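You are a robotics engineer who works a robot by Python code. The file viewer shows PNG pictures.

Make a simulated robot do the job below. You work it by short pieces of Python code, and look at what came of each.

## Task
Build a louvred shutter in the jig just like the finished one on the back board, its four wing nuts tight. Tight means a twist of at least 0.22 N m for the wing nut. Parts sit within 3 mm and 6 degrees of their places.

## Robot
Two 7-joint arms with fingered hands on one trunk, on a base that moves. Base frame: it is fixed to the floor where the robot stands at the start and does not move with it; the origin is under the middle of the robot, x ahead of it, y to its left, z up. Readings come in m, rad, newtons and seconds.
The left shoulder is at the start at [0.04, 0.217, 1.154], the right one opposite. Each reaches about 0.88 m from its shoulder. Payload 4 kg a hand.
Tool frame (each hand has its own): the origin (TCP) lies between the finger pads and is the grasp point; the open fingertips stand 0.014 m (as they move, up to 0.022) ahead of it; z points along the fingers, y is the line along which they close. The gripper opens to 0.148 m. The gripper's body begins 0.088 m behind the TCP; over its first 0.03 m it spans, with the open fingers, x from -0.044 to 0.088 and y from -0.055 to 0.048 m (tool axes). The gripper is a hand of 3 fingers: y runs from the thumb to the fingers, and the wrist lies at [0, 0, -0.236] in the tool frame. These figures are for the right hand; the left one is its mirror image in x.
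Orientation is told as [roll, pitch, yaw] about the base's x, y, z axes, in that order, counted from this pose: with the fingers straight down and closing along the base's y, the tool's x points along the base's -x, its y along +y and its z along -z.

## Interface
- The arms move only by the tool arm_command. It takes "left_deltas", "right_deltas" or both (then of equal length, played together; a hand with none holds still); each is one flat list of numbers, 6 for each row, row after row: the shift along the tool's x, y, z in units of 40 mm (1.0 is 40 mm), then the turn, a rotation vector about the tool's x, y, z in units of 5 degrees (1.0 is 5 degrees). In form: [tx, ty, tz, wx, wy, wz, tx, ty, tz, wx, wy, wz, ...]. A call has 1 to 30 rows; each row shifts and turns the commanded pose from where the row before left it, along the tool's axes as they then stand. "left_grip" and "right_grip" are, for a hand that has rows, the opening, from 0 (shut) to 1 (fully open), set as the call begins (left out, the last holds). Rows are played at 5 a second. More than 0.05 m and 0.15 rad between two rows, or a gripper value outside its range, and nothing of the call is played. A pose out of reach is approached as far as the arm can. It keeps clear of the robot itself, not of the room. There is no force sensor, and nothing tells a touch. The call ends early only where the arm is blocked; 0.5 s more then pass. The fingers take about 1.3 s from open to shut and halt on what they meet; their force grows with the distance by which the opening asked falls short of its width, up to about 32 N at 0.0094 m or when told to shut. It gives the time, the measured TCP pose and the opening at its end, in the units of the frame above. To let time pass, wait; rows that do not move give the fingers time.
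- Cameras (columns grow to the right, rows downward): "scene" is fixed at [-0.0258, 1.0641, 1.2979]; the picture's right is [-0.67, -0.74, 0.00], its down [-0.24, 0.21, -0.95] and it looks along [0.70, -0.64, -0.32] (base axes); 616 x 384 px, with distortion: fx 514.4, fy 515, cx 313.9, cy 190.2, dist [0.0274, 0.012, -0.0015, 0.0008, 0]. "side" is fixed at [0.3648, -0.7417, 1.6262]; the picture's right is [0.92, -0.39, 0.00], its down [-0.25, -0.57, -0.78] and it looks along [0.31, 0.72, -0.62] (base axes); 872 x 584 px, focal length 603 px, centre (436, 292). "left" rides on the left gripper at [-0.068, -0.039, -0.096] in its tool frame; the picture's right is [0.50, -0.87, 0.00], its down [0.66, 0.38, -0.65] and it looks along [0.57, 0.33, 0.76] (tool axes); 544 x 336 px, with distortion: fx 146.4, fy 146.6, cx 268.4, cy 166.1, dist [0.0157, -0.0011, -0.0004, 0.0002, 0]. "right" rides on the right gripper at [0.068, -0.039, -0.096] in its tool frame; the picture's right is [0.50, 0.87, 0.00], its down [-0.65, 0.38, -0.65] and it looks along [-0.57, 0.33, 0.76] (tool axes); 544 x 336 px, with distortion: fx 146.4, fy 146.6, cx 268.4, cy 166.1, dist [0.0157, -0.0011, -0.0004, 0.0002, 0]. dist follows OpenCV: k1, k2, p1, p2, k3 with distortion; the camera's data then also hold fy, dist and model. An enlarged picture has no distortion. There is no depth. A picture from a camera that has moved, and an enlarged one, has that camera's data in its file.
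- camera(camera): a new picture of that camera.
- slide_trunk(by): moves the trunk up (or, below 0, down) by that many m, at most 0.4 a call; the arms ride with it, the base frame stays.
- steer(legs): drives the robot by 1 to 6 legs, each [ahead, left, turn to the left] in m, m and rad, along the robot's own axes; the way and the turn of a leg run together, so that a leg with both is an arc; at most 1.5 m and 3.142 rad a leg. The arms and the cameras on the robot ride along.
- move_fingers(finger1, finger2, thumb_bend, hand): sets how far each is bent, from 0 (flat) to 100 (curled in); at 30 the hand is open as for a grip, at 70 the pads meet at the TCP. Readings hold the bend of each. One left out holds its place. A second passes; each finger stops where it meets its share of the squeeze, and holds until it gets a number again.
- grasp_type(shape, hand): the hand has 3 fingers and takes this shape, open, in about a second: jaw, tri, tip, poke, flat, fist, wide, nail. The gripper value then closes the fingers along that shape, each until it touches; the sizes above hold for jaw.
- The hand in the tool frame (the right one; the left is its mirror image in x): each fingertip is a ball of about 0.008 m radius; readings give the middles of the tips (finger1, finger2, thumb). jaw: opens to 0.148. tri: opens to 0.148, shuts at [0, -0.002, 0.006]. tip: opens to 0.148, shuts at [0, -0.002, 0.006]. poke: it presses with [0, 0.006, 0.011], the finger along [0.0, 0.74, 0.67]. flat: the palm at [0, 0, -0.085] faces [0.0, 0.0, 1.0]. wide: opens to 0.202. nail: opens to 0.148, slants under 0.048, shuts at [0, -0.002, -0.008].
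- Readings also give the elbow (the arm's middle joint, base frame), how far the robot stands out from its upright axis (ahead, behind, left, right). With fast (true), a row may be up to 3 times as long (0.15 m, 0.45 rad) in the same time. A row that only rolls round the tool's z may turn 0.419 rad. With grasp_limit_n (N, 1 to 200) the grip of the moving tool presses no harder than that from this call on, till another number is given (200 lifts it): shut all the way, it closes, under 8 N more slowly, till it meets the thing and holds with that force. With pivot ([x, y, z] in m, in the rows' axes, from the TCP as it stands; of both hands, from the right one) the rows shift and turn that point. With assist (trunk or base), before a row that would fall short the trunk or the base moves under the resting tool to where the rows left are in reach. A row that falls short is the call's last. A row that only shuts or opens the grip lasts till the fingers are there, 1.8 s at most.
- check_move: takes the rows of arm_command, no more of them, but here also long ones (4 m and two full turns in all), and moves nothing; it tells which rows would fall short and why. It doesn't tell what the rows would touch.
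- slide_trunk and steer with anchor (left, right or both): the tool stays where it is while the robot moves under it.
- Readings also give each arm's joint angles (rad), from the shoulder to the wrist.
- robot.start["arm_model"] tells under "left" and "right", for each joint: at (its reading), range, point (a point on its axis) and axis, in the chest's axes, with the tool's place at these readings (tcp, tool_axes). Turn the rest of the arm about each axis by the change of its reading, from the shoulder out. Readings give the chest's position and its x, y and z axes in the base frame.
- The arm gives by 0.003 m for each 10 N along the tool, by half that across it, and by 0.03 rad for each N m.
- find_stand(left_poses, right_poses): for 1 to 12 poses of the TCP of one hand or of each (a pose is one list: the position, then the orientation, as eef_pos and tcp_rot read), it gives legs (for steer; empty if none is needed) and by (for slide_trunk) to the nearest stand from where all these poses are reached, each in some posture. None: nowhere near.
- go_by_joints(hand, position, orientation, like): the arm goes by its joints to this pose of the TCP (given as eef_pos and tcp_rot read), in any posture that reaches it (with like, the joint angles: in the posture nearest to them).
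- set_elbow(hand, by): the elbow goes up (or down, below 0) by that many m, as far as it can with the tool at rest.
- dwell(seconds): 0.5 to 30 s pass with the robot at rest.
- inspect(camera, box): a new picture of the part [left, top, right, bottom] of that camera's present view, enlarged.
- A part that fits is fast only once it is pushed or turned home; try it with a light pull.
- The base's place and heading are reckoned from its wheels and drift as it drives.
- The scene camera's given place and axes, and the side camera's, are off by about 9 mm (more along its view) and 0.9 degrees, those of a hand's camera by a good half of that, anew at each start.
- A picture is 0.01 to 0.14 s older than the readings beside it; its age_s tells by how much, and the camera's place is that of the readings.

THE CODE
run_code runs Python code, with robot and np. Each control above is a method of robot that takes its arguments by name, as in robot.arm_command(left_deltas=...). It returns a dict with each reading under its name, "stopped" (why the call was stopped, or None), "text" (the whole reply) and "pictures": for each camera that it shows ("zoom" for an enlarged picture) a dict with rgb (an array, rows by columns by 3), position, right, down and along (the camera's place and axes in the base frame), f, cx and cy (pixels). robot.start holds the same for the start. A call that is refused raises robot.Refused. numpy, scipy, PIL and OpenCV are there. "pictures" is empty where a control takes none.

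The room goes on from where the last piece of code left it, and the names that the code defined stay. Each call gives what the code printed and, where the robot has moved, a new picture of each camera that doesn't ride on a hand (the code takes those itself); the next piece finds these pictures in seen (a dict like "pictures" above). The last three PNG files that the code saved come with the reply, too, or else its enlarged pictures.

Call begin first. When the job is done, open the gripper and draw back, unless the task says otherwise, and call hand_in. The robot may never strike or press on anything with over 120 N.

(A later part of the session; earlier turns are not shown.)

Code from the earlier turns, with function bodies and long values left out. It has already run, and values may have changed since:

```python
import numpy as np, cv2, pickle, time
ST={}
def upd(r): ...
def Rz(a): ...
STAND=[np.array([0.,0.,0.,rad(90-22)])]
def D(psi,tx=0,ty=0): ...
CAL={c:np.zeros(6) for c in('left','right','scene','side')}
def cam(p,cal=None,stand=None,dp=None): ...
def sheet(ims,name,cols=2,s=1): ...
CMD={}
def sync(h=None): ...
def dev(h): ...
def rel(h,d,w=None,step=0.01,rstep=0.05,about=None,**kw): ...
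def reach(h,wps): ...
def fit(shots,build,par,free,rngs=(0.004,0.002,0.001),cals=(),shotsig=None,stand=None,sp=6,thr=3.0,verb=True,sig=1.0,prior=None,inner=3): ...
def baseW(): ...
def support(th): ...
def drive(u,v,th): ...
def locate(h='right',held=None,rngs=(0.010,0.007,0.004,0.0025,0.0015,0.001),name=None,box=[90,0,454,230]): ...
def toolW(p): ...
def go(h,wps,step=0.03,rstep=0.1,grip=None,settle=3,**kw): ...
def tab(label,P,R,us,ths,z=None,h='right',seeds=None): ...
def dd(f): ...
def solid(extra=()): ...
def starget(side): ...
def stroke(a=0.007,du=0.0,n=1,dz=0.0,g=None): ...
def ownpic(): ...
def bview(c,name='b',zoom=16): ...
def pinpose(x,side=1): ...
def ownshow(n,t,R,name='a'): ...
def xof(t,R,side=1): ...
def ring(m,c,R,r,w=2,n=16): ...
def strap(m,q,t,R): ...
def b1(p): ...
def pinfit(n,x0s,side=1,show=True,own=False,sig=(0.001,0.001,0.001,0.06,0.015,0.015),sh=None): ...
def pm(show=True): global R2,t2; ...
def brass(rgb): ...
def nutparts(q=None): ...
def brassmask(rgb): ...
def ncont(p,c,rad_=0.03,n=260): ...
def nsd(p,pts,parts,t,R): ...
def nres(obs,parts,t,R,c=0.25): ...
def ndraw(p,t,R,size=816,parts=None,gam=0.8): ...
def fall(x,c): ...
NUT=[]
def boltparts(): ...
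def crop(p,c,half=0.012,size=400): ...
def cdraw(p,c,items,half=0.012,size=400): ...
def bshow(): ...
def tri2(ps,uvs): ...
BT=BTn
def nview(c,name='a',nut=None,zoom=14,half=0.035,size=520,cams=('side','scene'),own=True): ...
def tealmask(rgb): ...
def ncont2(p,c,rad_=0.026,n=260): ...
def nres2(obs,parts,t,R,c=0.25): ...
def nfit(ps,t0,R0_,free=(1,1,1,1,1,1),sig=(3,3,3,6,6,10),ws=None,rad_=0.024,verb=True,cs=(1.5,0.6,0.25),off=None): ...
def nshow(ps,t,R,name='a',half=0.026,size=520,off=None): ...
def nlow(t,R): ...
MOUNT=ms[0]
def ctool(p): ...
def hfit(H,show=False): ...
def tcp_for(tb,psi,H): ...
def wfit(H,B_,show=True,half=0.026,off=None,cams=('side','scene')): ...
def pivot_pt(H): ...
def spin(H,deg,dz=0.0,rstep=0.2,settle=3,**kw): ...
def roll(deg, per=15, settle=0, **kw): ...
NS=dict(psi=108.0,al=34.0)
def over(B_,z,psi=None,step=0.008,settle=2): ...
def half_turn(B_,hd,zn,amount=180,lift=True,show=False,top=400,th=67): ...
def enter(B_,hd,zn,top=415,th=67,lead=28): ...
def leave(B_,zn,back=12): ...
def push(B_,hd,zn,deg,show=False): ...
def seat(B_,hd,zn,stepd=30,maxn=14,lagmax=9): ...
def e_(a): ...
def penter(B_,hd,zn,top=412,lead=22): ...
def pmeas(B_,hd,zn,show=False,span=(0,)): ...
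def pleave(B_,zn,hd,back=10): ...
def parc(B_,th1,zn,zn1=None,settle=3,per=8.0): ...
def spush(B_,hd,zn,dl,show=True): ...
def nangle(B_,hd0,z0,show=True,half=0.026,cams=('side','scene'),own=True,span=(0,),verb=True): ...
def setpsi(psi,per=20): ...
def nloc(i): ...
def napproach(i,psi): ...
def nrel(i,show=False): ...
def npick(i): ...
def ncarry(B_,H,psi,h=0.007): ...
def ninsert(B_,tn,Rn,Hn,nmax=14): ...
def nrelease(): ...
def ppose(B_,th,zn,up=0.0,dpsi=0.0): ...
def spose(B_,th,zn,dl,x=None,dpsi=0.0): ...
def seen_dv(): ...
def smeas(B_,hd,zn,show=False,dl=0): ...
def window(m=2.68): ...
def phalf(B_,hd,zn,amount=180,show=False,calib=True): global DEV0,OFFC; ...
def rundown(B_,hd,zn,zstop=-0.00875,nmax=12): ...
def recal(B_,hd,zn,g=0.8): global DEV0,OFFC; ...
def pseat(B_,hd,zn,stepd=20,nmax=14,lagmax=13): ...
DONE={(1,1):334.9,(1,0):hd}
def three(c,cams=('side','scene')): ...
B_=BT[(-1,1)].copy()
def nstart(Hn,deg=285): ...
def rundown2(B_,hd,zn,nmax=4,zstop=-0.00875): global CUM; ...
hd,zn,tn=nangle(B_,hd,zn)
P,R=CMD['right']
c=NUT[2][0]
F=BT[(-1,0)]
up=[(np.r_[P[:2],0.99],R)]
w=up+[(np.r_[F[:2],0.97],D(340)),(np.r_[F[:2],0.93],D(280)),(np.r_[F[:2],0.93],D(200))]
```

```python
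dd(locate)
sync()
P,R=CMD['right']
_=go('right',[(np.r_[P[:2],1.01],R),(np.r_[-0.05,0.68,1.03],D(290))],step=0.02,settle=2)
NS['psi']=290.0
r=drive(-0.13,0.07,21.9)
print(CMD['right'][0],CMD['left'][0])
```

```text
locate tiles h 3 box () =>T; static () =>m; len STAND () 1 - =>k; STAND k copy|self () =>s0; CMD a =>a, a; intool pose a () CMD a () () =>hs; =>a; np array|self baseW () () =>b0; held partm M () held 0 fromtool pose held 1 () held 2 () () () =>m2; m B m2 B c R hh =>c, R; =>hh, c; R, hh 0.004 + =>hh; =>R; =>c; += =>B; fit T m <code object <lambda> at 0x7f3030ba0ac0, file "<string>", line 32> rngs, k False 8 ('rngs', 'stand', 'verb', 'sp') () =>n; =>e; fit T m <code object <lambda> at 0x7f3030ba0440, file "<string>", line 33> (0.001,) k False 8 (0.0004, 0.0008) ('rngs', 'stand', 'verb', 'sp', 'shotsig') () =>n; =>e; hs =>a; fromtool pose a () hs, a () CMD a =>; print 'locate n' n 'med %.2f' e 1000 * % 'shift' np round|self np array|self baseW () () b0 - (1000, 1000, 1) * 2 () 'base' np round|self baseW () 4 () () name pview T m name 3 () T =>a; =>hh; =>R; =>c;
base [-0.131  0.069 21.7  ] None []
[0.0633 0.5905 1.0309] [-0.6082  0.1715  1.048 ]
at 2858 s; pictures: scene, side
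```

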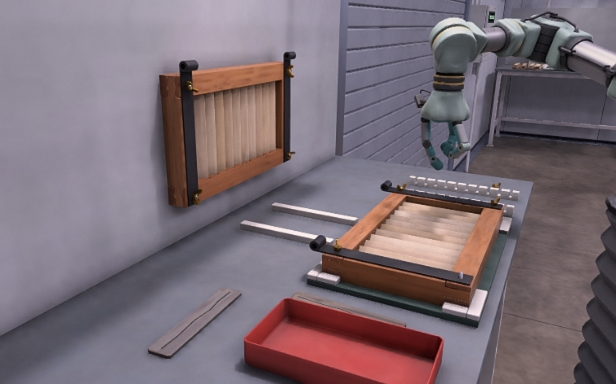

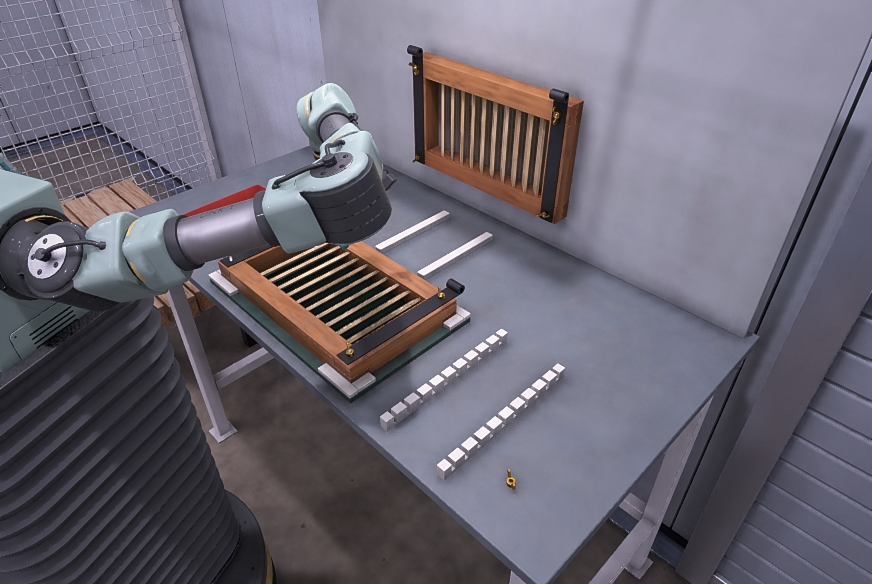

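```python
_=locate('right')
sync()
P,R=CMD['right']; print(P,np.degrees(np.arctan2(R[1,1],R[0,1]))%360,ST['right_joint angles'])
c=NUT[2][0]; F=BT[(-1,0)]
print(reach('right',[(np.r_[c[:2],0.985],D(290)),(np.r_[c[:2],0.975],D(326.5)),(np.r_[c[:2],0.862],D(326.5))]))
print(reach('right',[(np.r_[F[:2],0.97],D(340)),(np.r_[F[:2],0.93],D(400)),(np.r_[F[:2],0.93],D(470))]))
print(reach('right',[(np.r_[F[:2],0.97],D(300)),(np.r_[F[:2],0.93],D(260)),(np.r_[F[:2],0.93],D(200))]))
```

```text
Traceback (most recent call last):
  File "code477", line 1, in <module>
    _=locate('right')
  File "code63", line 8, in toolW
    t,R=cam(p,np.zeros(6));Rt=R@MOUNT[p['cam']][1].T;return t-Rt@MOUNT[p['cam']][0],Rt
                                ~~~~~^^^^^^^^^^
TypeError: tuple indices must be integers or slices, not str
at 2858 s; pictures: 7098_zoom.png, 7099_zoom.png, 7100_zoom.png
```

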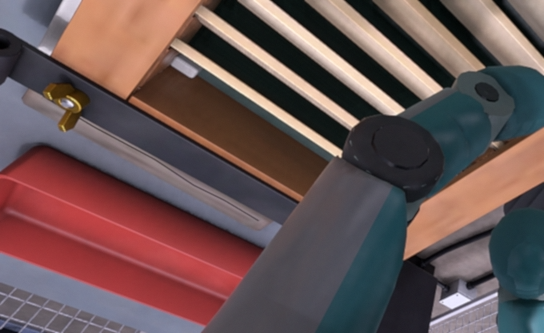

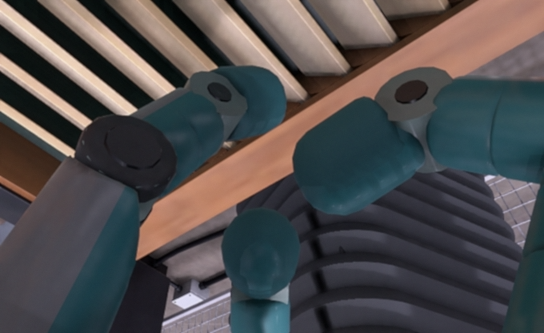

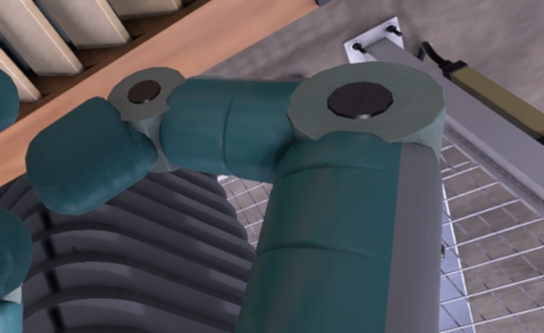

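```python
print(MOUNT); dd(ctool); dd(toolW); dd(cam); dd(fit)
import types
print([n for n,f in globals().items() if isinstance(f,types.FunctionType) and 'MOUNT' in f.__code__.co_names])
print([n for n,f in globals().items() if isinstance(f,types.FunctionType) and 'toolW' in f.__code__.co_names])
print(STAND[-2:],CAL.keys() if hasattr(CAL,'keys') else type(CAL))
```

```text
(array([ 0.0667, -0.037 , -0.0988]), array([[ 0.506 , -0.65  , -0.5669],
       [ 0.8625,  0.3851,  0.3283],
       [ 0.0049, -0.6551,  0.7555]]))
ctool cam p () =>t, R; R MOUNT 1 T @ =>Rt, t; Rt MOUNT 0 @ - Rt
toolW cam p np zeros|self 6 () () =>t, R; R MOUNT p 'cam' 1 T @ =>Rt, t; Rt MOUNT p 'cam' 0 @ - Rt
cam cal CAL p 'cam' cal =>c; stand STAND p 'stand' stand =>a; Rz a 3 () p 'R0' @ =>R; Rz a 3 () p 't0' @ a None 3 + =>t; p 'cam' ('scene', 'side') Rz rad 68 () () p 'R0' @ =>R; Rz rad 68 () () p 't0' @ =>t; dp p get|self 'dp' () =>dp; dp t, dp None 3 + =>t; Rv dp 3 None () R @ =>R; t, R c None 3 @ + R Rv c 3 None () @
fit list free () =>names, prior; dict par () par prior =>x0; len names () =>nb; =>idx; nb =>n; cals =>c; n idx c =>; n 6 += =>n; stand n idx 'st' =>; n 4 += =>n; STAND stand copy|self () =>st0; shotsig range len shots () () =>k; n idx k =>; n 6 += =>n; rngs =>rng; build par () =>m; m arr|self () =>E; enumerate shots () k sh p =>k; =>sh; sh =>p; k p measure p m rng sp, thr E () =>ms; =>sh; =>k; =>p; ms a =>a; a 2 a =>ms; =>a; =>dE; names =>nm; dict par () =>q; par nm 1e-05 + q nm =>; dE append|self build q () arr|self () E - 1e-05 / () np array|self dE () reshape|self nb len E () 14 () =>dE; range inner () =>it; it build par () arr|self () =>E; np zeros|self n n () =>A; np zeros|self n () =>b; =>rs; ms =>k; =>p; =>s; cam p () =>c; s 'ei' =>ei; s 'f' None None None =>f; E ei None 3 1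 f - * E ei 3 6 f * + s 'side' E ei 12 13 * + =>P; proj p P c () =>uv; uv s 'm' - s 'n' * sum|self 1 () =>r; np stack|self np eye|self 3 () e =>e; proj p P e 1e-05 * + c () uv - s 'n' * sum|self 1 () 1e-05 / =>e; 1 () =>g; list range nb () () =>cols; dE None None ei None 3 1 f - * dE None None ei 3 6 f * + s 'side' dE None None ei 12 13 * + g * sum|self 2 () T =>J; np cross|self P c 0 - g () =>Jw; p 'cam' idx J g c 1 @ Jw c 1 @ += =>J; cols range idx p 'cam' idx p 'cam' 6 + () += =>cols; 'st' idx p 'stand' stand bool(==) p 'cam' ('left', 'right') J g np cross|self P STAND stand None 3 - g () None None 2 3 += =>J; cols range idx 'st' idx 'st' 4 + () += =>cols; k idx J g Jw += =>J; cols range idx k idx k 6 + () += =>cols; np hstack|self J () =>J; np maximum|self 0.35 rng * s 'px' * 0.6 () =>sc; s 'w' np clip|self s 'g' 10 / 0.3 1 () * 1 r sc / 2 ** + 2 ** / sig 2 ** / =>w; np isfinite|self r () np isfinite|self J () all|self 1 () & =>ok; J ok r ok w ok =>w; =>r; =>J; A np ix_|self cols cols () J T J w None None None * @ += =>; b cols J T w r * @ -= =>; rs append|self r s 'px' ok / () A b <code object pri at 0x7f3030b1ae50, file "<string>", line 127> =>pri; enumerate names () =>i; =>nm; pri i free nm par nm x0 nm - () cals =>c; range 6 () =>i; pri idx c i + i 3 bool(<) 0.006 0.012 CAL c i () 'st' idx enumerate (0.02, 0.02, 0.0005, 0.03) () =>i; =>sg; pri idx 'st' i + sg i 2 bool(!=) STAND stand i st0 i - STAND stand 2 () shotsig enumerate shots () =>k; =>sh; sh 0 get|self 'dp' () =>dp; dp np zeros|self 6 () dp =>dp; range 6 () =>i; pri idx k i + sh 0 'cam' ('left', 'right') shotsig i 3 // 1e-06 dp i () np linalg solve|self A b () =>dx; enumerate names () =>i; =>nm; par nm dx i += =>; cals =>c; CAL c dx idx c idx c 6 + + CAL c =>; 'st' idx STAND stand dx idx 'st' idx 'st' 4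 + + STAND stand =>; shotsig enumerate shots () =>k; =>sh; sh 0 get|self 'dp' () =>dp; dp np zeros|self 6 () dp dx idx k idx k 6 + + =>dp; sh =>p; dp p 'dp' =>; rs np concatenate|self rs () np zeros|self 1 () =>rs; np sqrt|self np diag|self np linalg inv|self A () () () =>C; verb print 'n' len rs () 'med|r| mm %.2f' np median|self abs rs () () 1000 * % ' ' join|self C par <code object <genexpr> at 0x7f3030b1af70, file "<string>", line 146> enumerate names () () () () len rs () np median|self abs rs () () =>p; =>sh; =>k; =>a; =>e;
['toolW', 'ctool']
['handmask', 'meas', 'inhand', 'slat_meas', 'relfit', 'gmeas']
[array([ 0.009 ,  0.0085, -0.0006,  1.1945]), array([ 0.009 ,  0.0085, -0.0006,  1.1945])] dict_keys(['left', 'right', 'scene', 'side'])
at 2858 s; pictures: none, as the robot has not moved
```

```python
def toolW(p):
    if p['cam']=='right': return ctool(p)
    t,R=cam(p,np.zeros(6))
    Rm=np.array([[0.50,-0.87,0.0],[0.66,0.38,-0.65],[0.57,0.33,0.76]]).T
    u_,_,v_=np.linalg.svd(Rm); Rm=u_@v_
    Rt=R@Rm.T
    return t-Rt@np.array([-0.068,-0.039,-0.096]),Rt
upd(robot.grasp_type(shape='tri',hand='right'))
_=locate('right')
sync()
P,R=CMD['right']; print(P,np.degrees(np.arctan2(R[1,1],R[0,1]))%360,ST['right_joint angles'])
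c=NUT[2][0]; F=BT[(-1,0)]
print(reach('right',[(np.r_[c[:2],0.985],D(290)),(np.r_[c[:2],0.975],D(326.5)),(np.r_[c[:2],0.862],D(326.5))]))
print(reach('right',[(np.r_[F[:2],0.97],D(340)),(np.r_[F[:2],0.93],D(400)),(np.r_[F[:2],0.93],D(470))]))
print(reach('right',[(np.r_[F[:2],0.97],D(300)),(np.r_[F[:2],0.93],D(260)),(np.r_[F[:2],0.93],D(200))]))
```

```text
locate n 3690 med 0.19 shift [1.27 1.3  0.33] base [-0.1301  0.0706 22.0304]
[0.0601 0.5916 1.0311] 290.4954680541797 [2.276, 1.143, -2.166, 1.969, -1.883, 1.84, 0.182]
(True, 'every row is in reach')
(True, 'every row is in reach')
(True, 'every row is in reach')
at 2859 s; pictures: scene, side, 7108_zoom.png, 7109_zoom.png, 7110_zoom.png
```

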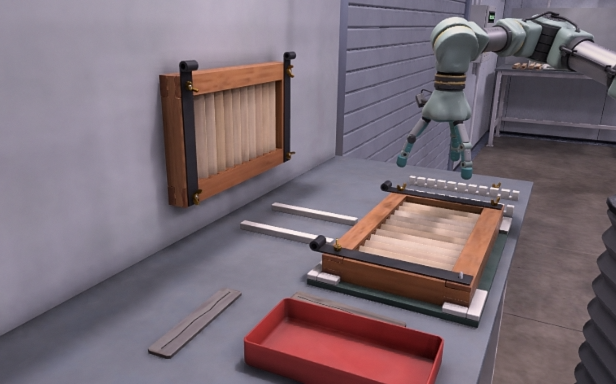

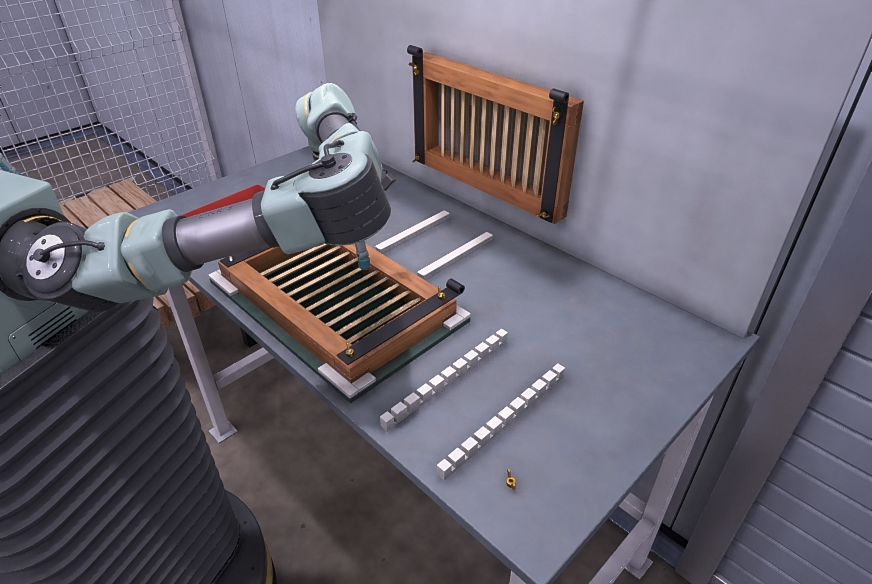

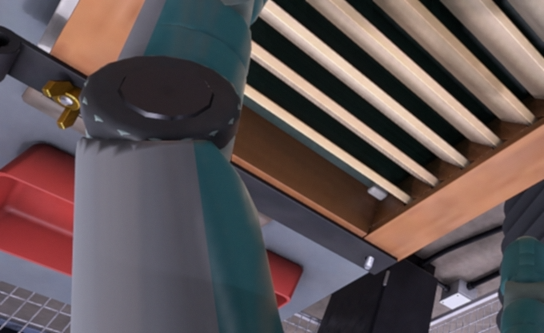

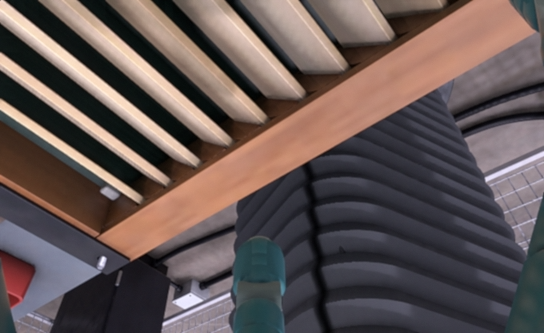

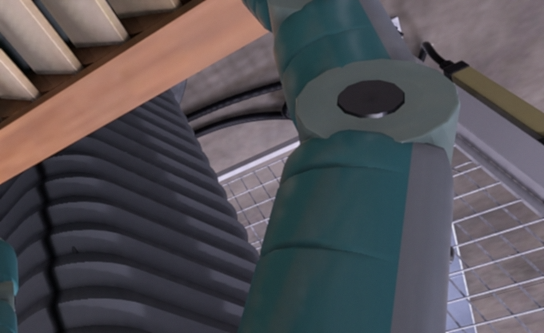

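```python
print(nloc(2))
c,a=NUT[2]
ps_=np.degrees(a)%180+180
print(ps_)
_=go('right',[(np.r_[0.3,0.56,1.0],D(290)),(np.r_[c[:2],0.985],D(300))],step=0.025,settle=2)
NS['psi']=300.0
OFFH=np.zeros(3)
print(ST['right_joint angles'],ST['right_elbow'])
Pg,H=napproach(2,ps_)
ps=three(c+(0,0,0.008))
t_,R_,cs=nfit(ps,c,Rz(a),(1,1,0,0,0,1),off=OFFH.copy(),rad_=0.02)
print(t_,NOFF,dev('right'))
```

```text
nut [0.532  0.5219 0.8492] axis [0. 0.] hd 146.5 off [0. 0. 0.] cost 63.2 [('side', 284, 0.68, 0.0), ('scene', 395, 0.78, 0.0)]
(array([0.532 , 0.5219, 0.8492]), np.float64(-0.5844956348947362))
326.5108669767121
[1.721, 1.799, -1.475, 1.082, -2.494, 2.201, -1.649] [0.3927, -0.2732, 1.1712]
fingers [64.0, 63.0, 54.0] [[16.5, 9.8, 6.3], [-16.8, 10.7, 6.1], [0.2, -41.5, 8.3]]
  nut [0.5301 0.5217 0.8492] axis [0. 0.] hd 146.5 off [0. 0. 0.] cost 8.2 [('right', 313, 0.94, 0.0)]
nut in hand [-1.3 -7.3 36.5] [[16.5, 9.8, 6.3], [-16.8, 10.7, 6.1], [0.2, -37.3, 6.3]] [1.813, 1.819, -1.878, 1.063, -2.143, 1.784, -1.901]
  nut [0.532  0.5219 0.8492] axis [0. 0.] hd 146.4 off [-2.  -0.1  0.3] cost 75.3 [('side', 272, 0.55, 0.0), ('scene', 395, 0.71, 0.0), ('right', 390, 0.95, 0.0)]
[0.532  0.5219 0.8492] [-0.002  -0.0001  0.0003] (array([ 0.2, -0.2, -0.6]), array([-2.8, -0.6, -3.6]))
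at 2871 s; pictures: scene, side, a.png
```

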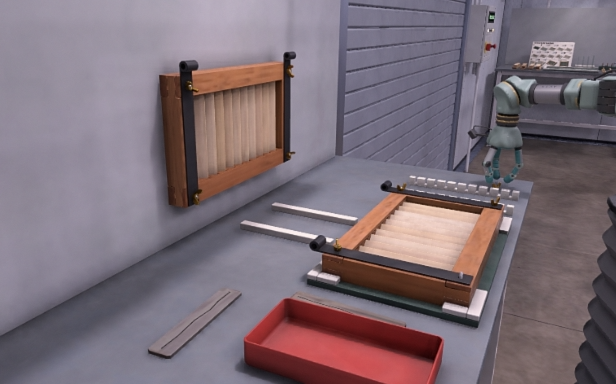

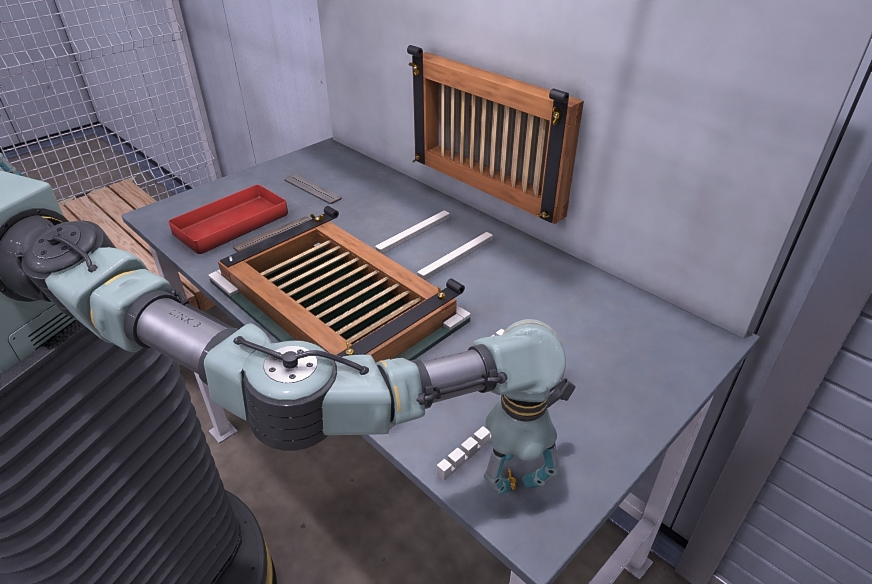

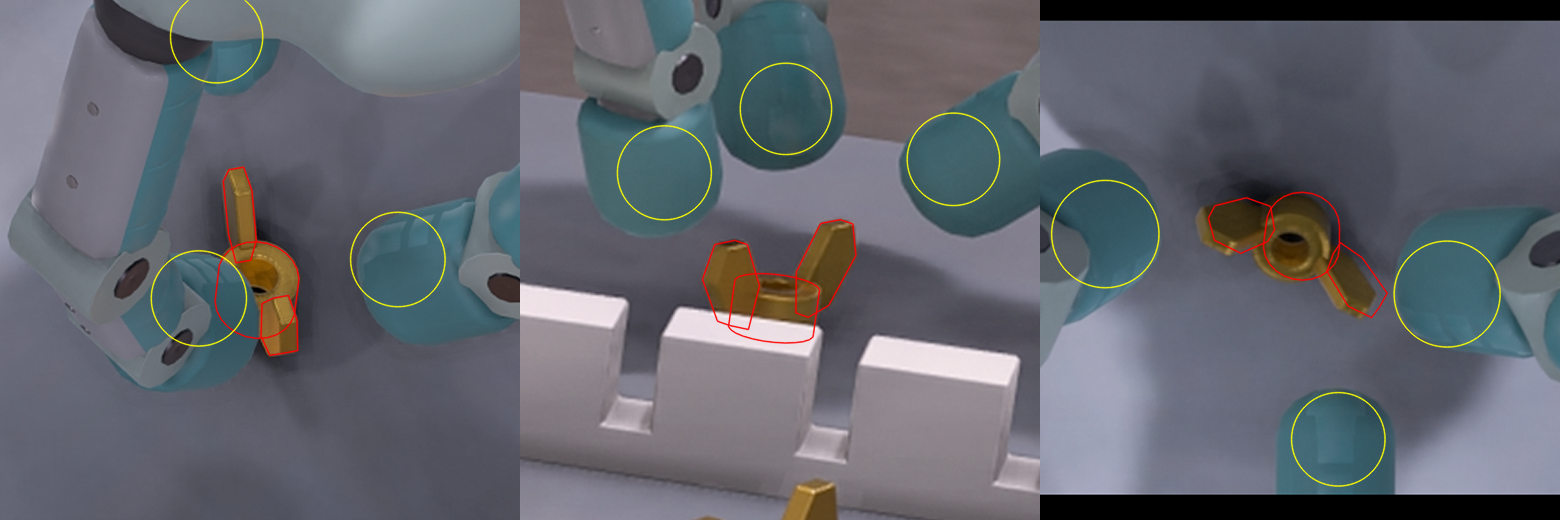

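```python
OFFH=np.array([-0.002,-0.0001,0.0003])
Hn=npick(2)
```

```text
nut in hand [-1.2 -7.4 36.2] dz 0.0 cost 6.9 reads z 37.2 [[16.5, 9.8, 6.3], [-16.8, 10.7, 6.1], [0.2, -37.3, 6.3]]
  nut in hand [-0.6 -6.5 20.9] dz -0.4 cost 6.7 reads z 22.0 [[16.5, 9.8, 6.3], [-16.8, 10.7, 6.1], [0.2, -37.3, 6.3]]
  nut in hand [-0.  -6.5 18.4] dz 1.0 cost 7.9 reads z 20.2 [[16.5, 9.8, 6.3], [-16.8, 10.7, 6.1], [0.2, -37.3, 6.3]]
fingers [67.0, 66.0, 54.0] [[13.6, 6.4, 6.2], [-13.2, 7.5, 5.9], [0.2, -37.3, 6.3]]
fingers [69.0, 70.0, 54.0] [[8.5, 3.4, 5.3], [-7.8, 4.1, 5.2], [-0.5, -36.5, 5.8]]
  in hand [ 0.9 -5.7 19.7] tilt x,y [-0.3 -4.1] yaw 91.1 cost 7.7 [[9.1, 5.7, 6.5], [-7.7, 4.8, 6.6], [-0.5, -36.5, 5.8]]
at 2878 s; pictures: scene, side, a.png
```

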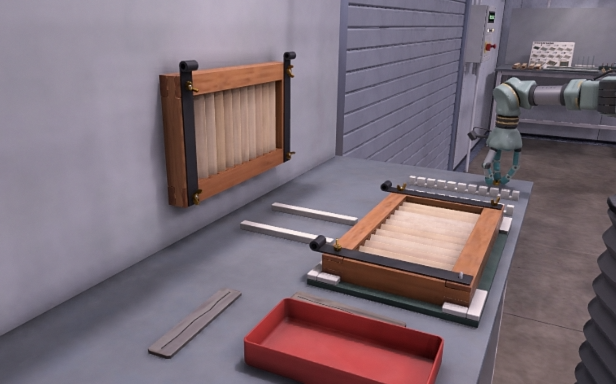

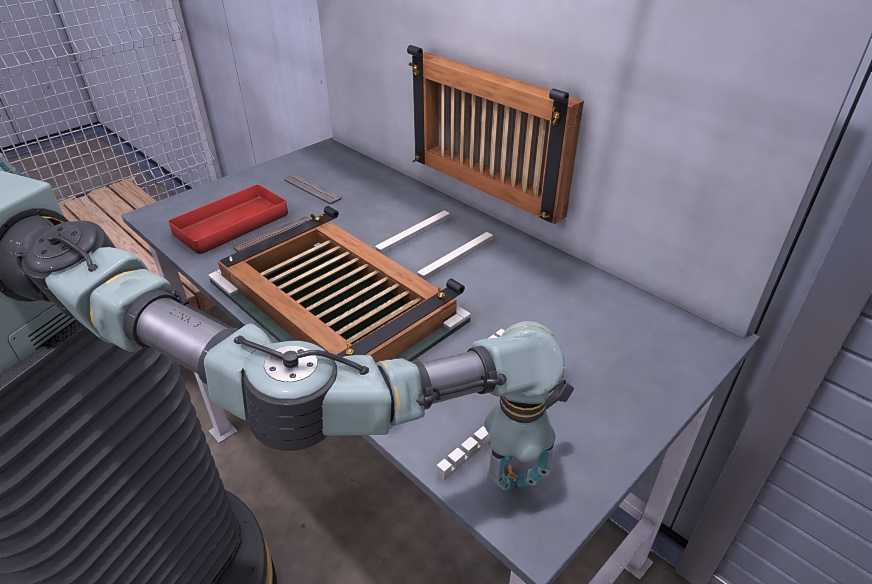

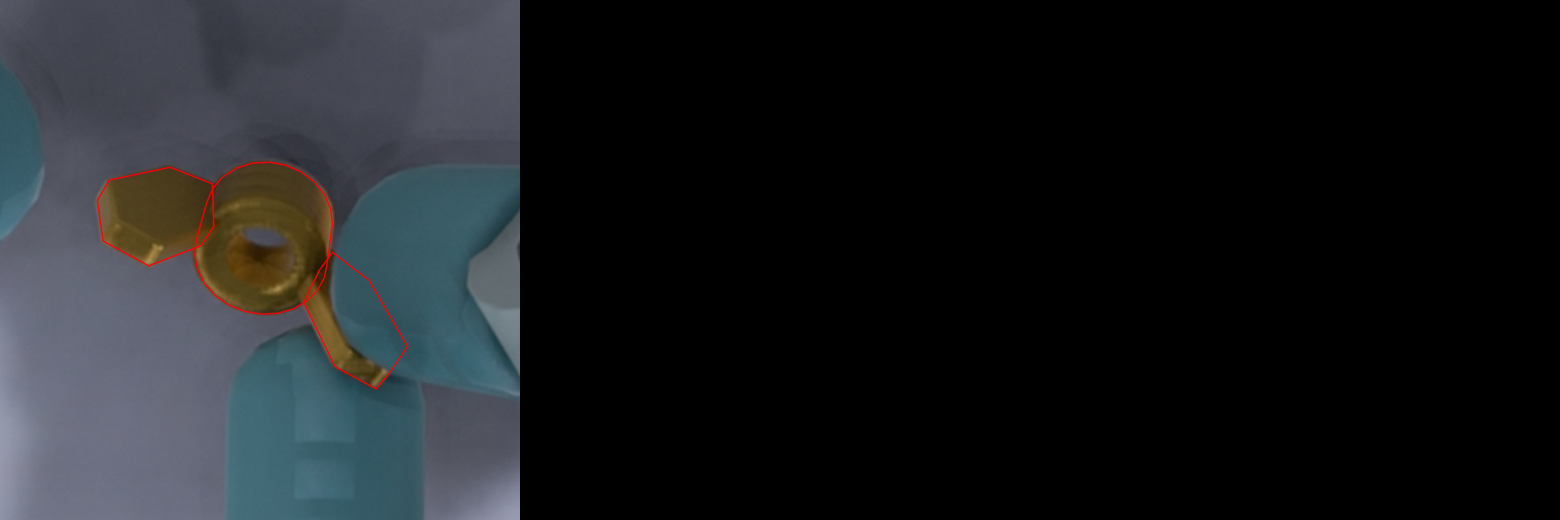

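```python
P,R=CMD['right']
_=go('right',[(np.r_[P[:2],0.968],R)],step=0.009,settle=1)
Hn=hfit(Hn)
B_=BT[(-1,0)].copy()
OFFH=np.zeros(3)
Pt,Rt=tcp_for(B_+(0,0,0.007)+OFFH,NS['psi'],Hn)
_=go('right',[(np.r_[0.2,0.6,0.97],R)],step=0.015,settle=0)
Hn=hfit(Hn)
_=go('right',[(np.r_[-0.08,0.58,0.97],R),(np.r_[Pt[:2],0.97],R)],step=0.015,settle=2)
print(ST['right_joint angles'],ST['right_elbow'],window(),NS)
Hn=hfit(Hn)
```

```text
in hand [ 0.4 -5.6 20.6] tilt x,y [-0.  -3.5] yaw 91.8 cost 9.1 [[9.1, 5.7, 6.5], [-7.7, 4.8, 6.6], [-0.5, -36.5, 5.8]]
  in hand [ 0.6 -5.7 20.6] tilt x,y [-0.3 -3.2] yaw 92.7 cost 9.4 [[9.1, 5.7, 6.5], [-7.7, 4.8, 6.6], [-0.5, -36.5, 5.8]]
[1.513, 0.525, -1.379, 2.073, -2.29, 2.159, 0.195] [0.5282, 0.1327, 1.1591] (np.float64(184.13085488670254), np.float64(491.2362330768238)) {'psi': np.float64(326.5108669767121), 'al': 28.0}
  in hand [ 1.1 -5.7 20. ] tilt x,y [-1.9 -4.2] yaw 94.2 cost 14.7 [[8.1, 6.0, 6.1], [-7.7, 4.8, 6.6], [-0.5, -36.5, 5.8]]
at 2893 s; pictures: scene, side, 7154_zoom.png, 7158_zoom.png, 7163_zoom.png
```

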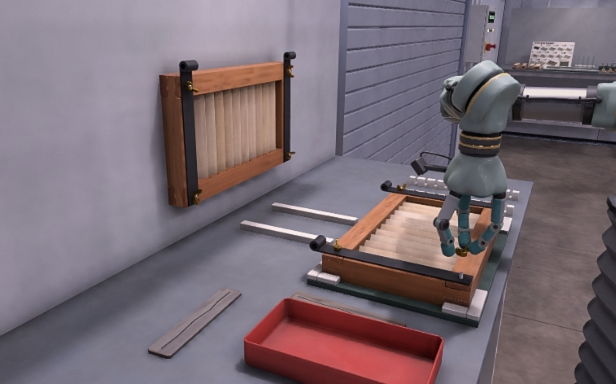

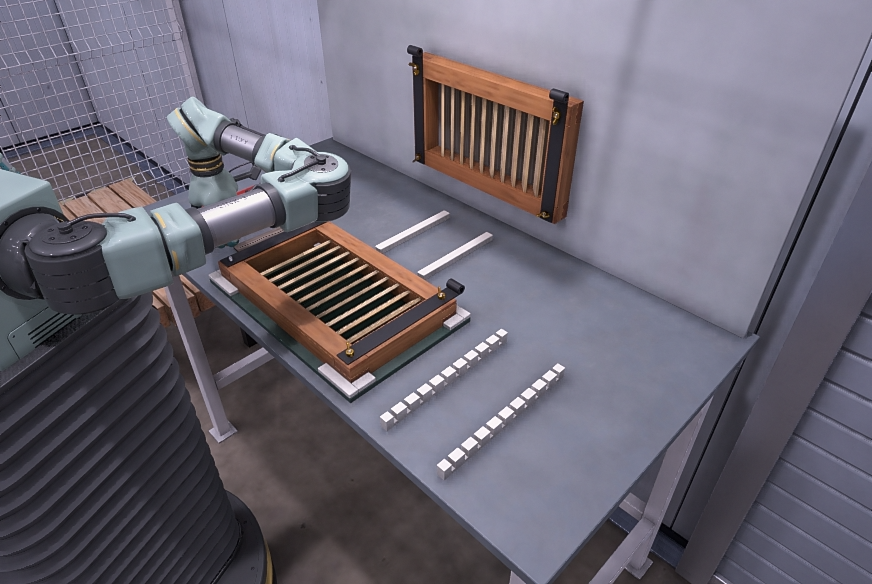

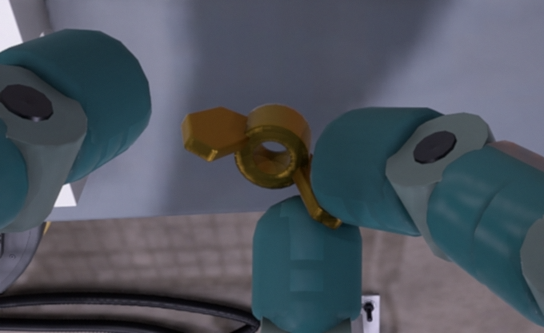

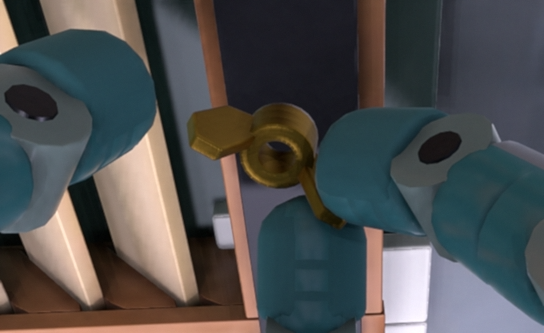

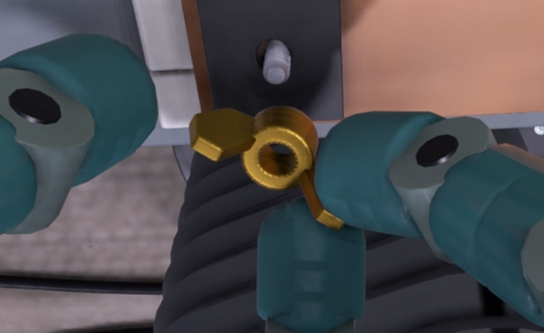

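```python
r=robot.set_elbow(hand='right',by=0.18); upd(r)
print(ST['right_joint angles'],ST['right_elbow'],window(),r['stopped'],dev('right'))
Hn=hfit(Hn)
B_=BT[(-1,0)]+np.array([0.0006,-0.0005,0])
ims=[]
for p in three(B_-(0,0,0.003)):
    ims.append(cdraw(p,B_-(0,0,0.003),[(boltparts(),B_,np.eye(3),(0,255,0))],0.013,520))
sheet(ims,'a',cols=3)
dd(tri2)
```

```text
[2.128, 0.403, -2.19, 2.077, -1.583, 1.204, 0.494] [0.4821, 0.1409, 1.3413] (np.float64(201.26229296111416), np.float64(508.3676711512354)) None (array([ 1.5, -0.6, -0.2]), array([-0.8, -3.1, -3.6]))
  in hand [ 1.3 -5.6 19.8] tilt x,y [-1.1 -4.8] yaw 93.9 cost 14.4 [[8.1, 6.0, 6.1], [-7.7, 4.8, 6.6], [-0.5, -36.5, 5.8]]
tri2 np zeros|self (3, 3) () =>A_; np zeros|self 3 () =>b_; zip ps, uvs () =>p, uv; ray p, uv () =>o, v; np ravel|self v () np linalg norm|self v () / =>v; np eye|self 3 () np outer|self v, v () - =>Mx, A_; Mx += =>A_, b_; Mx np ravel|self o () @ += =>b_; np linalg solve|self A_, b_ ()
at 2895 s; pictures: scene, side, a.png
```

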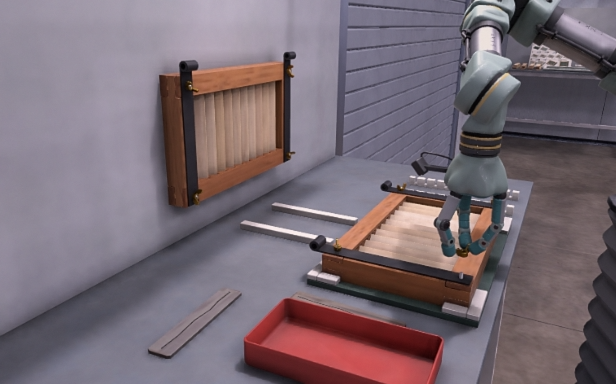

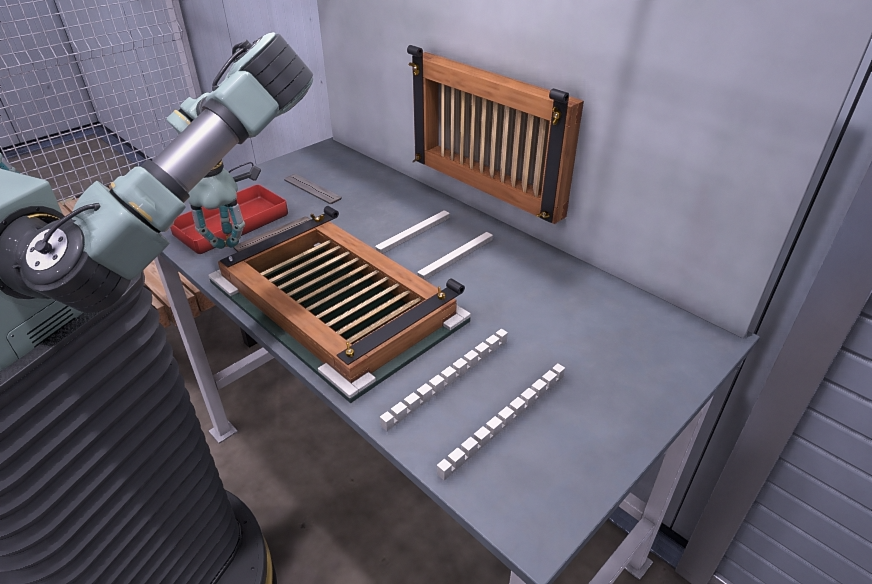

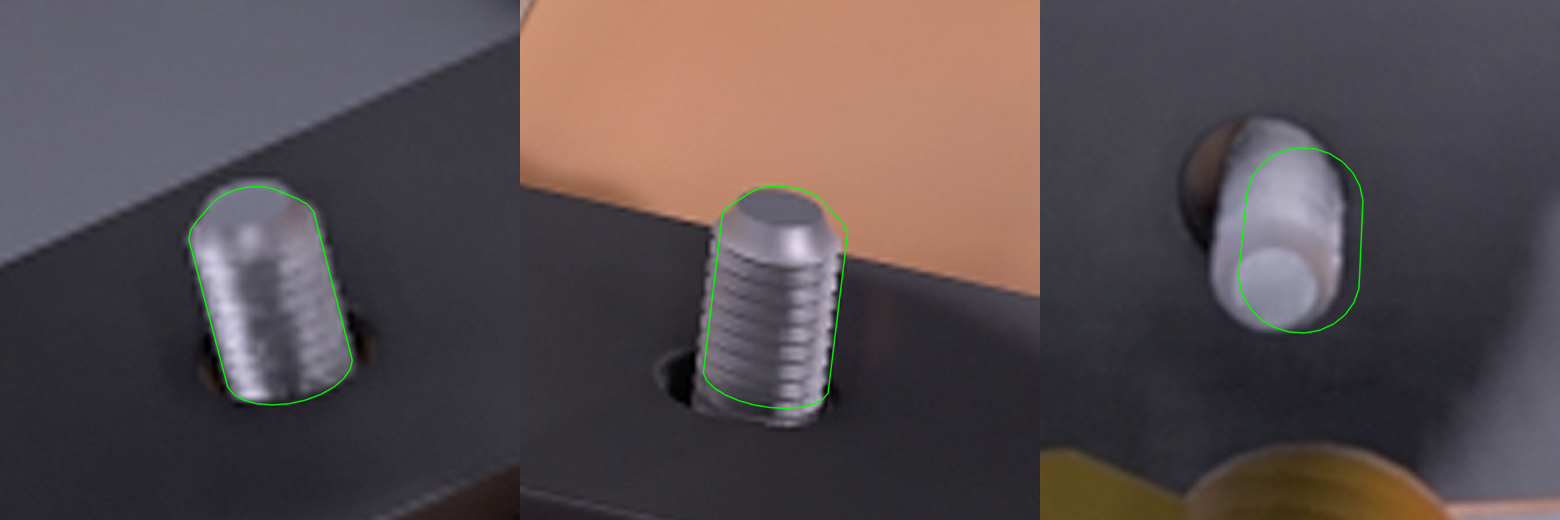

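```python
B_=BT[(-1,0)]+np.array([0.0002,-0.0002,0])
Hn=ncarry(B_,Hn,455)
tn,Rn,Hn=wfit(Hn,B_)
print(window(),ST['right_elbow'])
```

```text
in hand [ 1.4 -5.6 19.7] tilt x,y [-0.9 -4.6] yaw 93.9 cost 14.9 [[8.1, 6.0, 6.1], [-7.7, 4.8, 6.6], [-0.5, -36.5, 5.8]]
[2.082, 0.386, -2.222, 2.047, -1.614, 1.168, -1.742] [4.712, -1.222]
  in hand [ 0.9 -5.  20.7] tilt x,y [-0.5 -7.2] yaw 92.0 cost 8.5 [[8.1, 6.0, 6.1], [-7.7, 4.8, 6.6], [-0.5, -36.5, 5.8]]
  nut-bolt [ 4.43 -0.75  3.5 ] tilt [ 1.3 -7.5] hd 93.5 in hand [ 0.4 -4.7 21.7] off [-1.8  0.3 -0.2] cost 20.6 dev [ 1.6 -1.2 -0.2]
(np.float64(201.63806299314993), np.float64(508.7434411832712)) [0.4844, 0.1538, 1.327]
at 2902 s; pictures: scene, side, a.png
```

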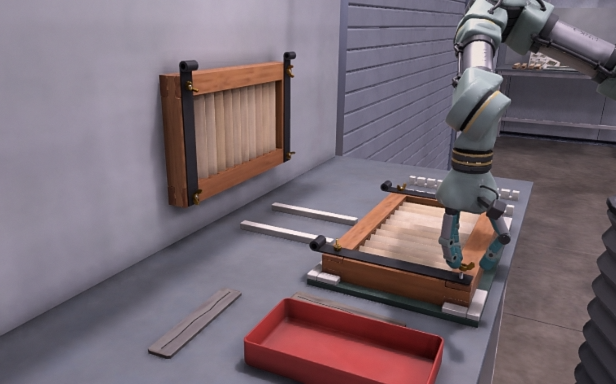

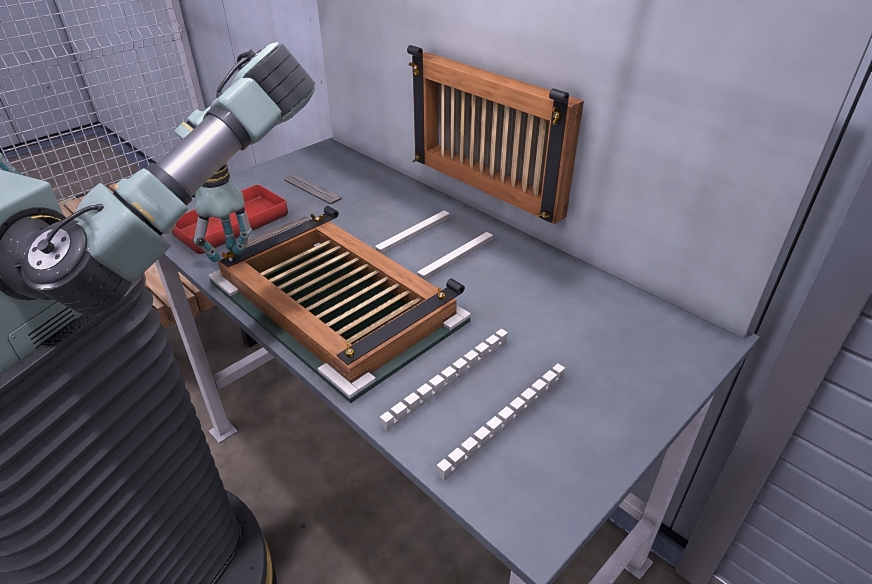

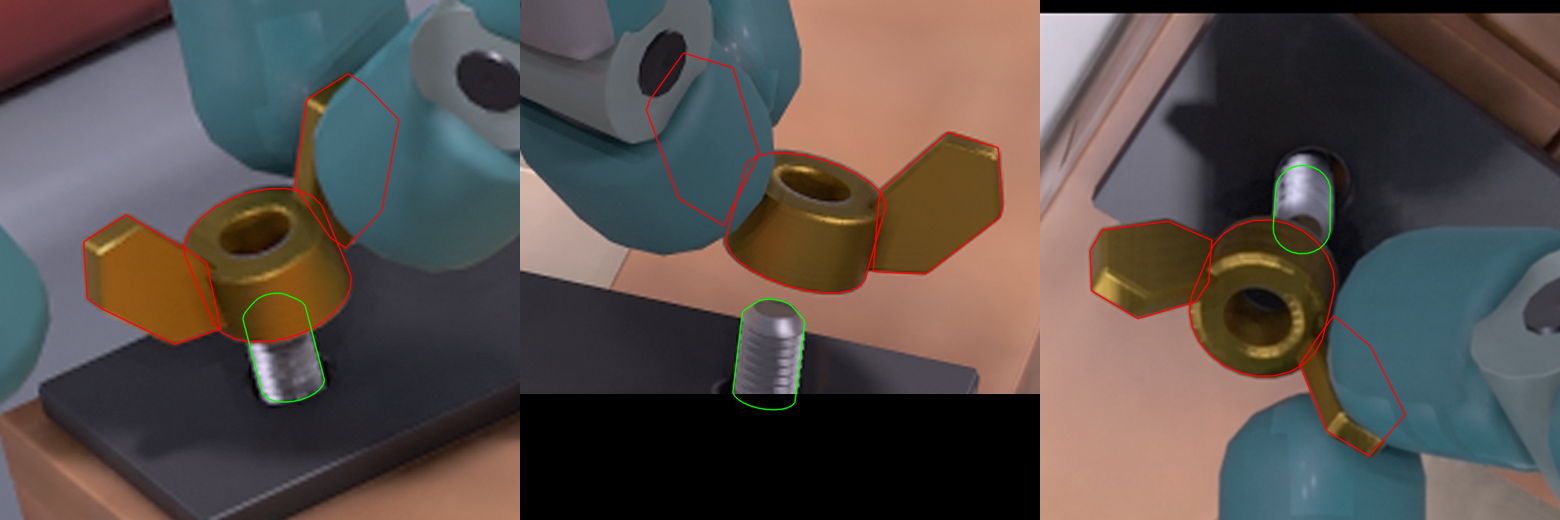

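```python
OFFH=np.array([-0.0018,0.0003,-0.0002])
rel('right',(-0.002,0.0003,0.003),step=0.002,settle=3)
tn,Rn,Hn=wfit(Hn,B_,show=False)
tn,Rn,Hn=ninsert(B_,tn,Rn,Hn)
print(ST['right_joint angles'])
```

```text
nut-bolt [ 1.73 -0.25  6.85] tilt [ 1.3 -7.5] hd 93.4 in hand [ 0.3 -4.7 21.8] off [-1.  -0.3  0.6] cost 19.8 dev [ 1.9 -2.1 -0.1]
  nut-bolt [1.18 0.2  6.59] tilt [-0.1 -0.5] hd 93.6 in hand [ 0.4 -4.6 21.5] off [-1.6 -0.   0.9] cost 22.2 dev [ 1.9 -1.4 -0.7]
  nut-bolt [1.03 0.05 1.69] tilt [-0.2 -0.6] hd 93.7 in hand [ 0.6 -4.7 21.2] off [ 0.  -1.   0.8] cost 23.5 dev [ 2.2 -0.3 -0.5]
  nut-bolt [ 0.06 -0.19  0.52] tilt [-0.3 -0.6] hd 93.7 in hand [ 0.6 -4.7 21.1] off [-0.7  0.3  0.6] cost 21.8 dev [ 1.1 -0.5 -1. ]
  nut-bolt [ 0.07  0.05 -0.67] tilt [-0.2 -0.6] hd 93.8 in hand [ 0.4 -4.6 21.5] off [-1.6 -0.9  0.5] cost 23.2 dev [ 1.6 -0.8 -2.7]
  nut-bolt [ 0.41 -0.29 -0.97] tilt [-0.2 -0.6] hd 93.7 in hand [ 0.4 -4.6 21.5] off [-1.6 -0.8  0.6] cost 24.0 dev [ 1.9 -1.2 -2. ]
  nut-bolt [ 0.34 -0.03 -2.26] tilt [-0.2 -0.6] hd 93.3 in hand [ 0.6 -4.7 21.3] off [-0.5  0.   1. ] cost 27.3 dev [ 3.4 -1.2 -0.5]
  nut-bolt [ 0.03 -0.2  -4.09] tilt [-0.9  0.3] hd 93.1 in hand [ 0.8 -4.9 21.6] off [-1.9 -0.3  0. ] cost 26.5 dev [ 1.6 -1.8 -1. ]
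  nut-bolt [ 0.03 -0.21 -4.08] tilt [-0.9  0.4] hd 93.1 in hand [ 0.8 -5.  21.4] off [-1.9 -0.3  0. ] cost 28.7 dev [ 1.7 -1.7 -0.2]
[2.012, 0.394, -2.197, 1.915, -1.482, 1.232, -1.946]
at 2912 s; pictures: scene, side, a.png
```

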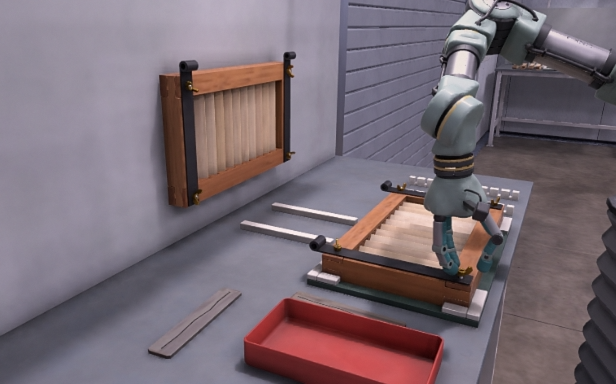

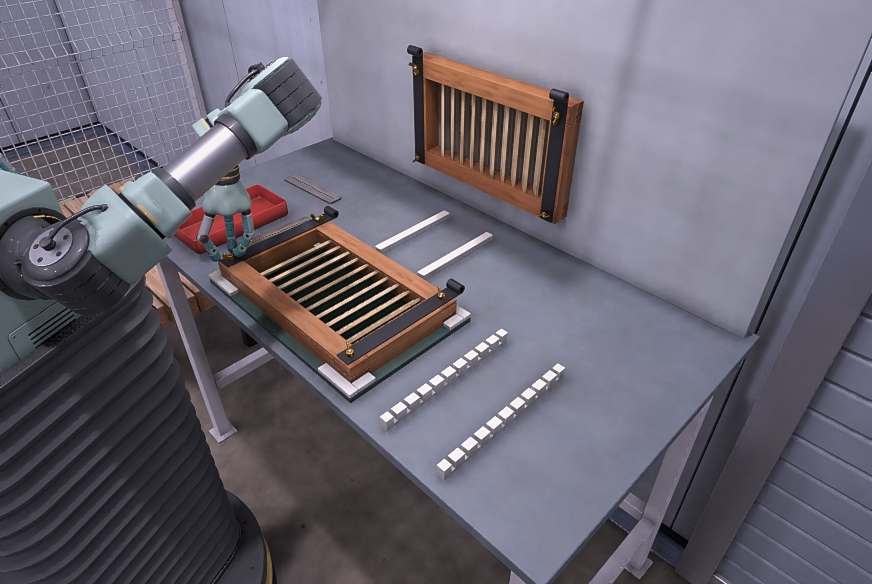

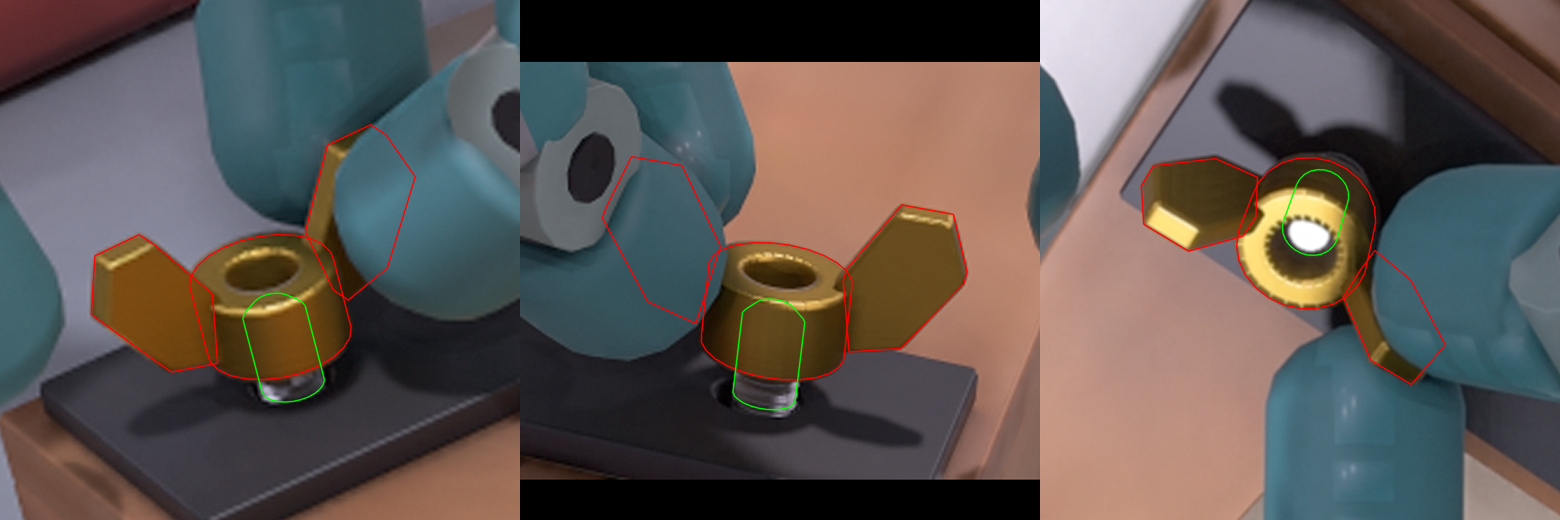

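```python
HD0=93.1
hp=nstart(Hn,250)
hd,zn,tn=nangle(B_,HD0-250+360,-0.0048)
```

```text
untilt 7.602081895307638 [0.0002 0.0053 0.007 ] [ 0.0009 -0.0066  0.0085]
[1.929, 0.424, -2.042, 2.046, -1.798, 1.354, 2.646] [[ 0.0127  0.006   0.0066]
 [-0.0046  0.0037  0.0052]
 [-0.0005 -0.0365  0.0058]]
  nut-bolt [-0.05 -0.07 -4.68] hd 218.9 off [-2.1 -0.8 -0.2] cost 47.1 dev [ 0.7 -2.4  0.7] [4.5 2.1 0.2]
at 2921 s; pictures: scene, side, a.png
```

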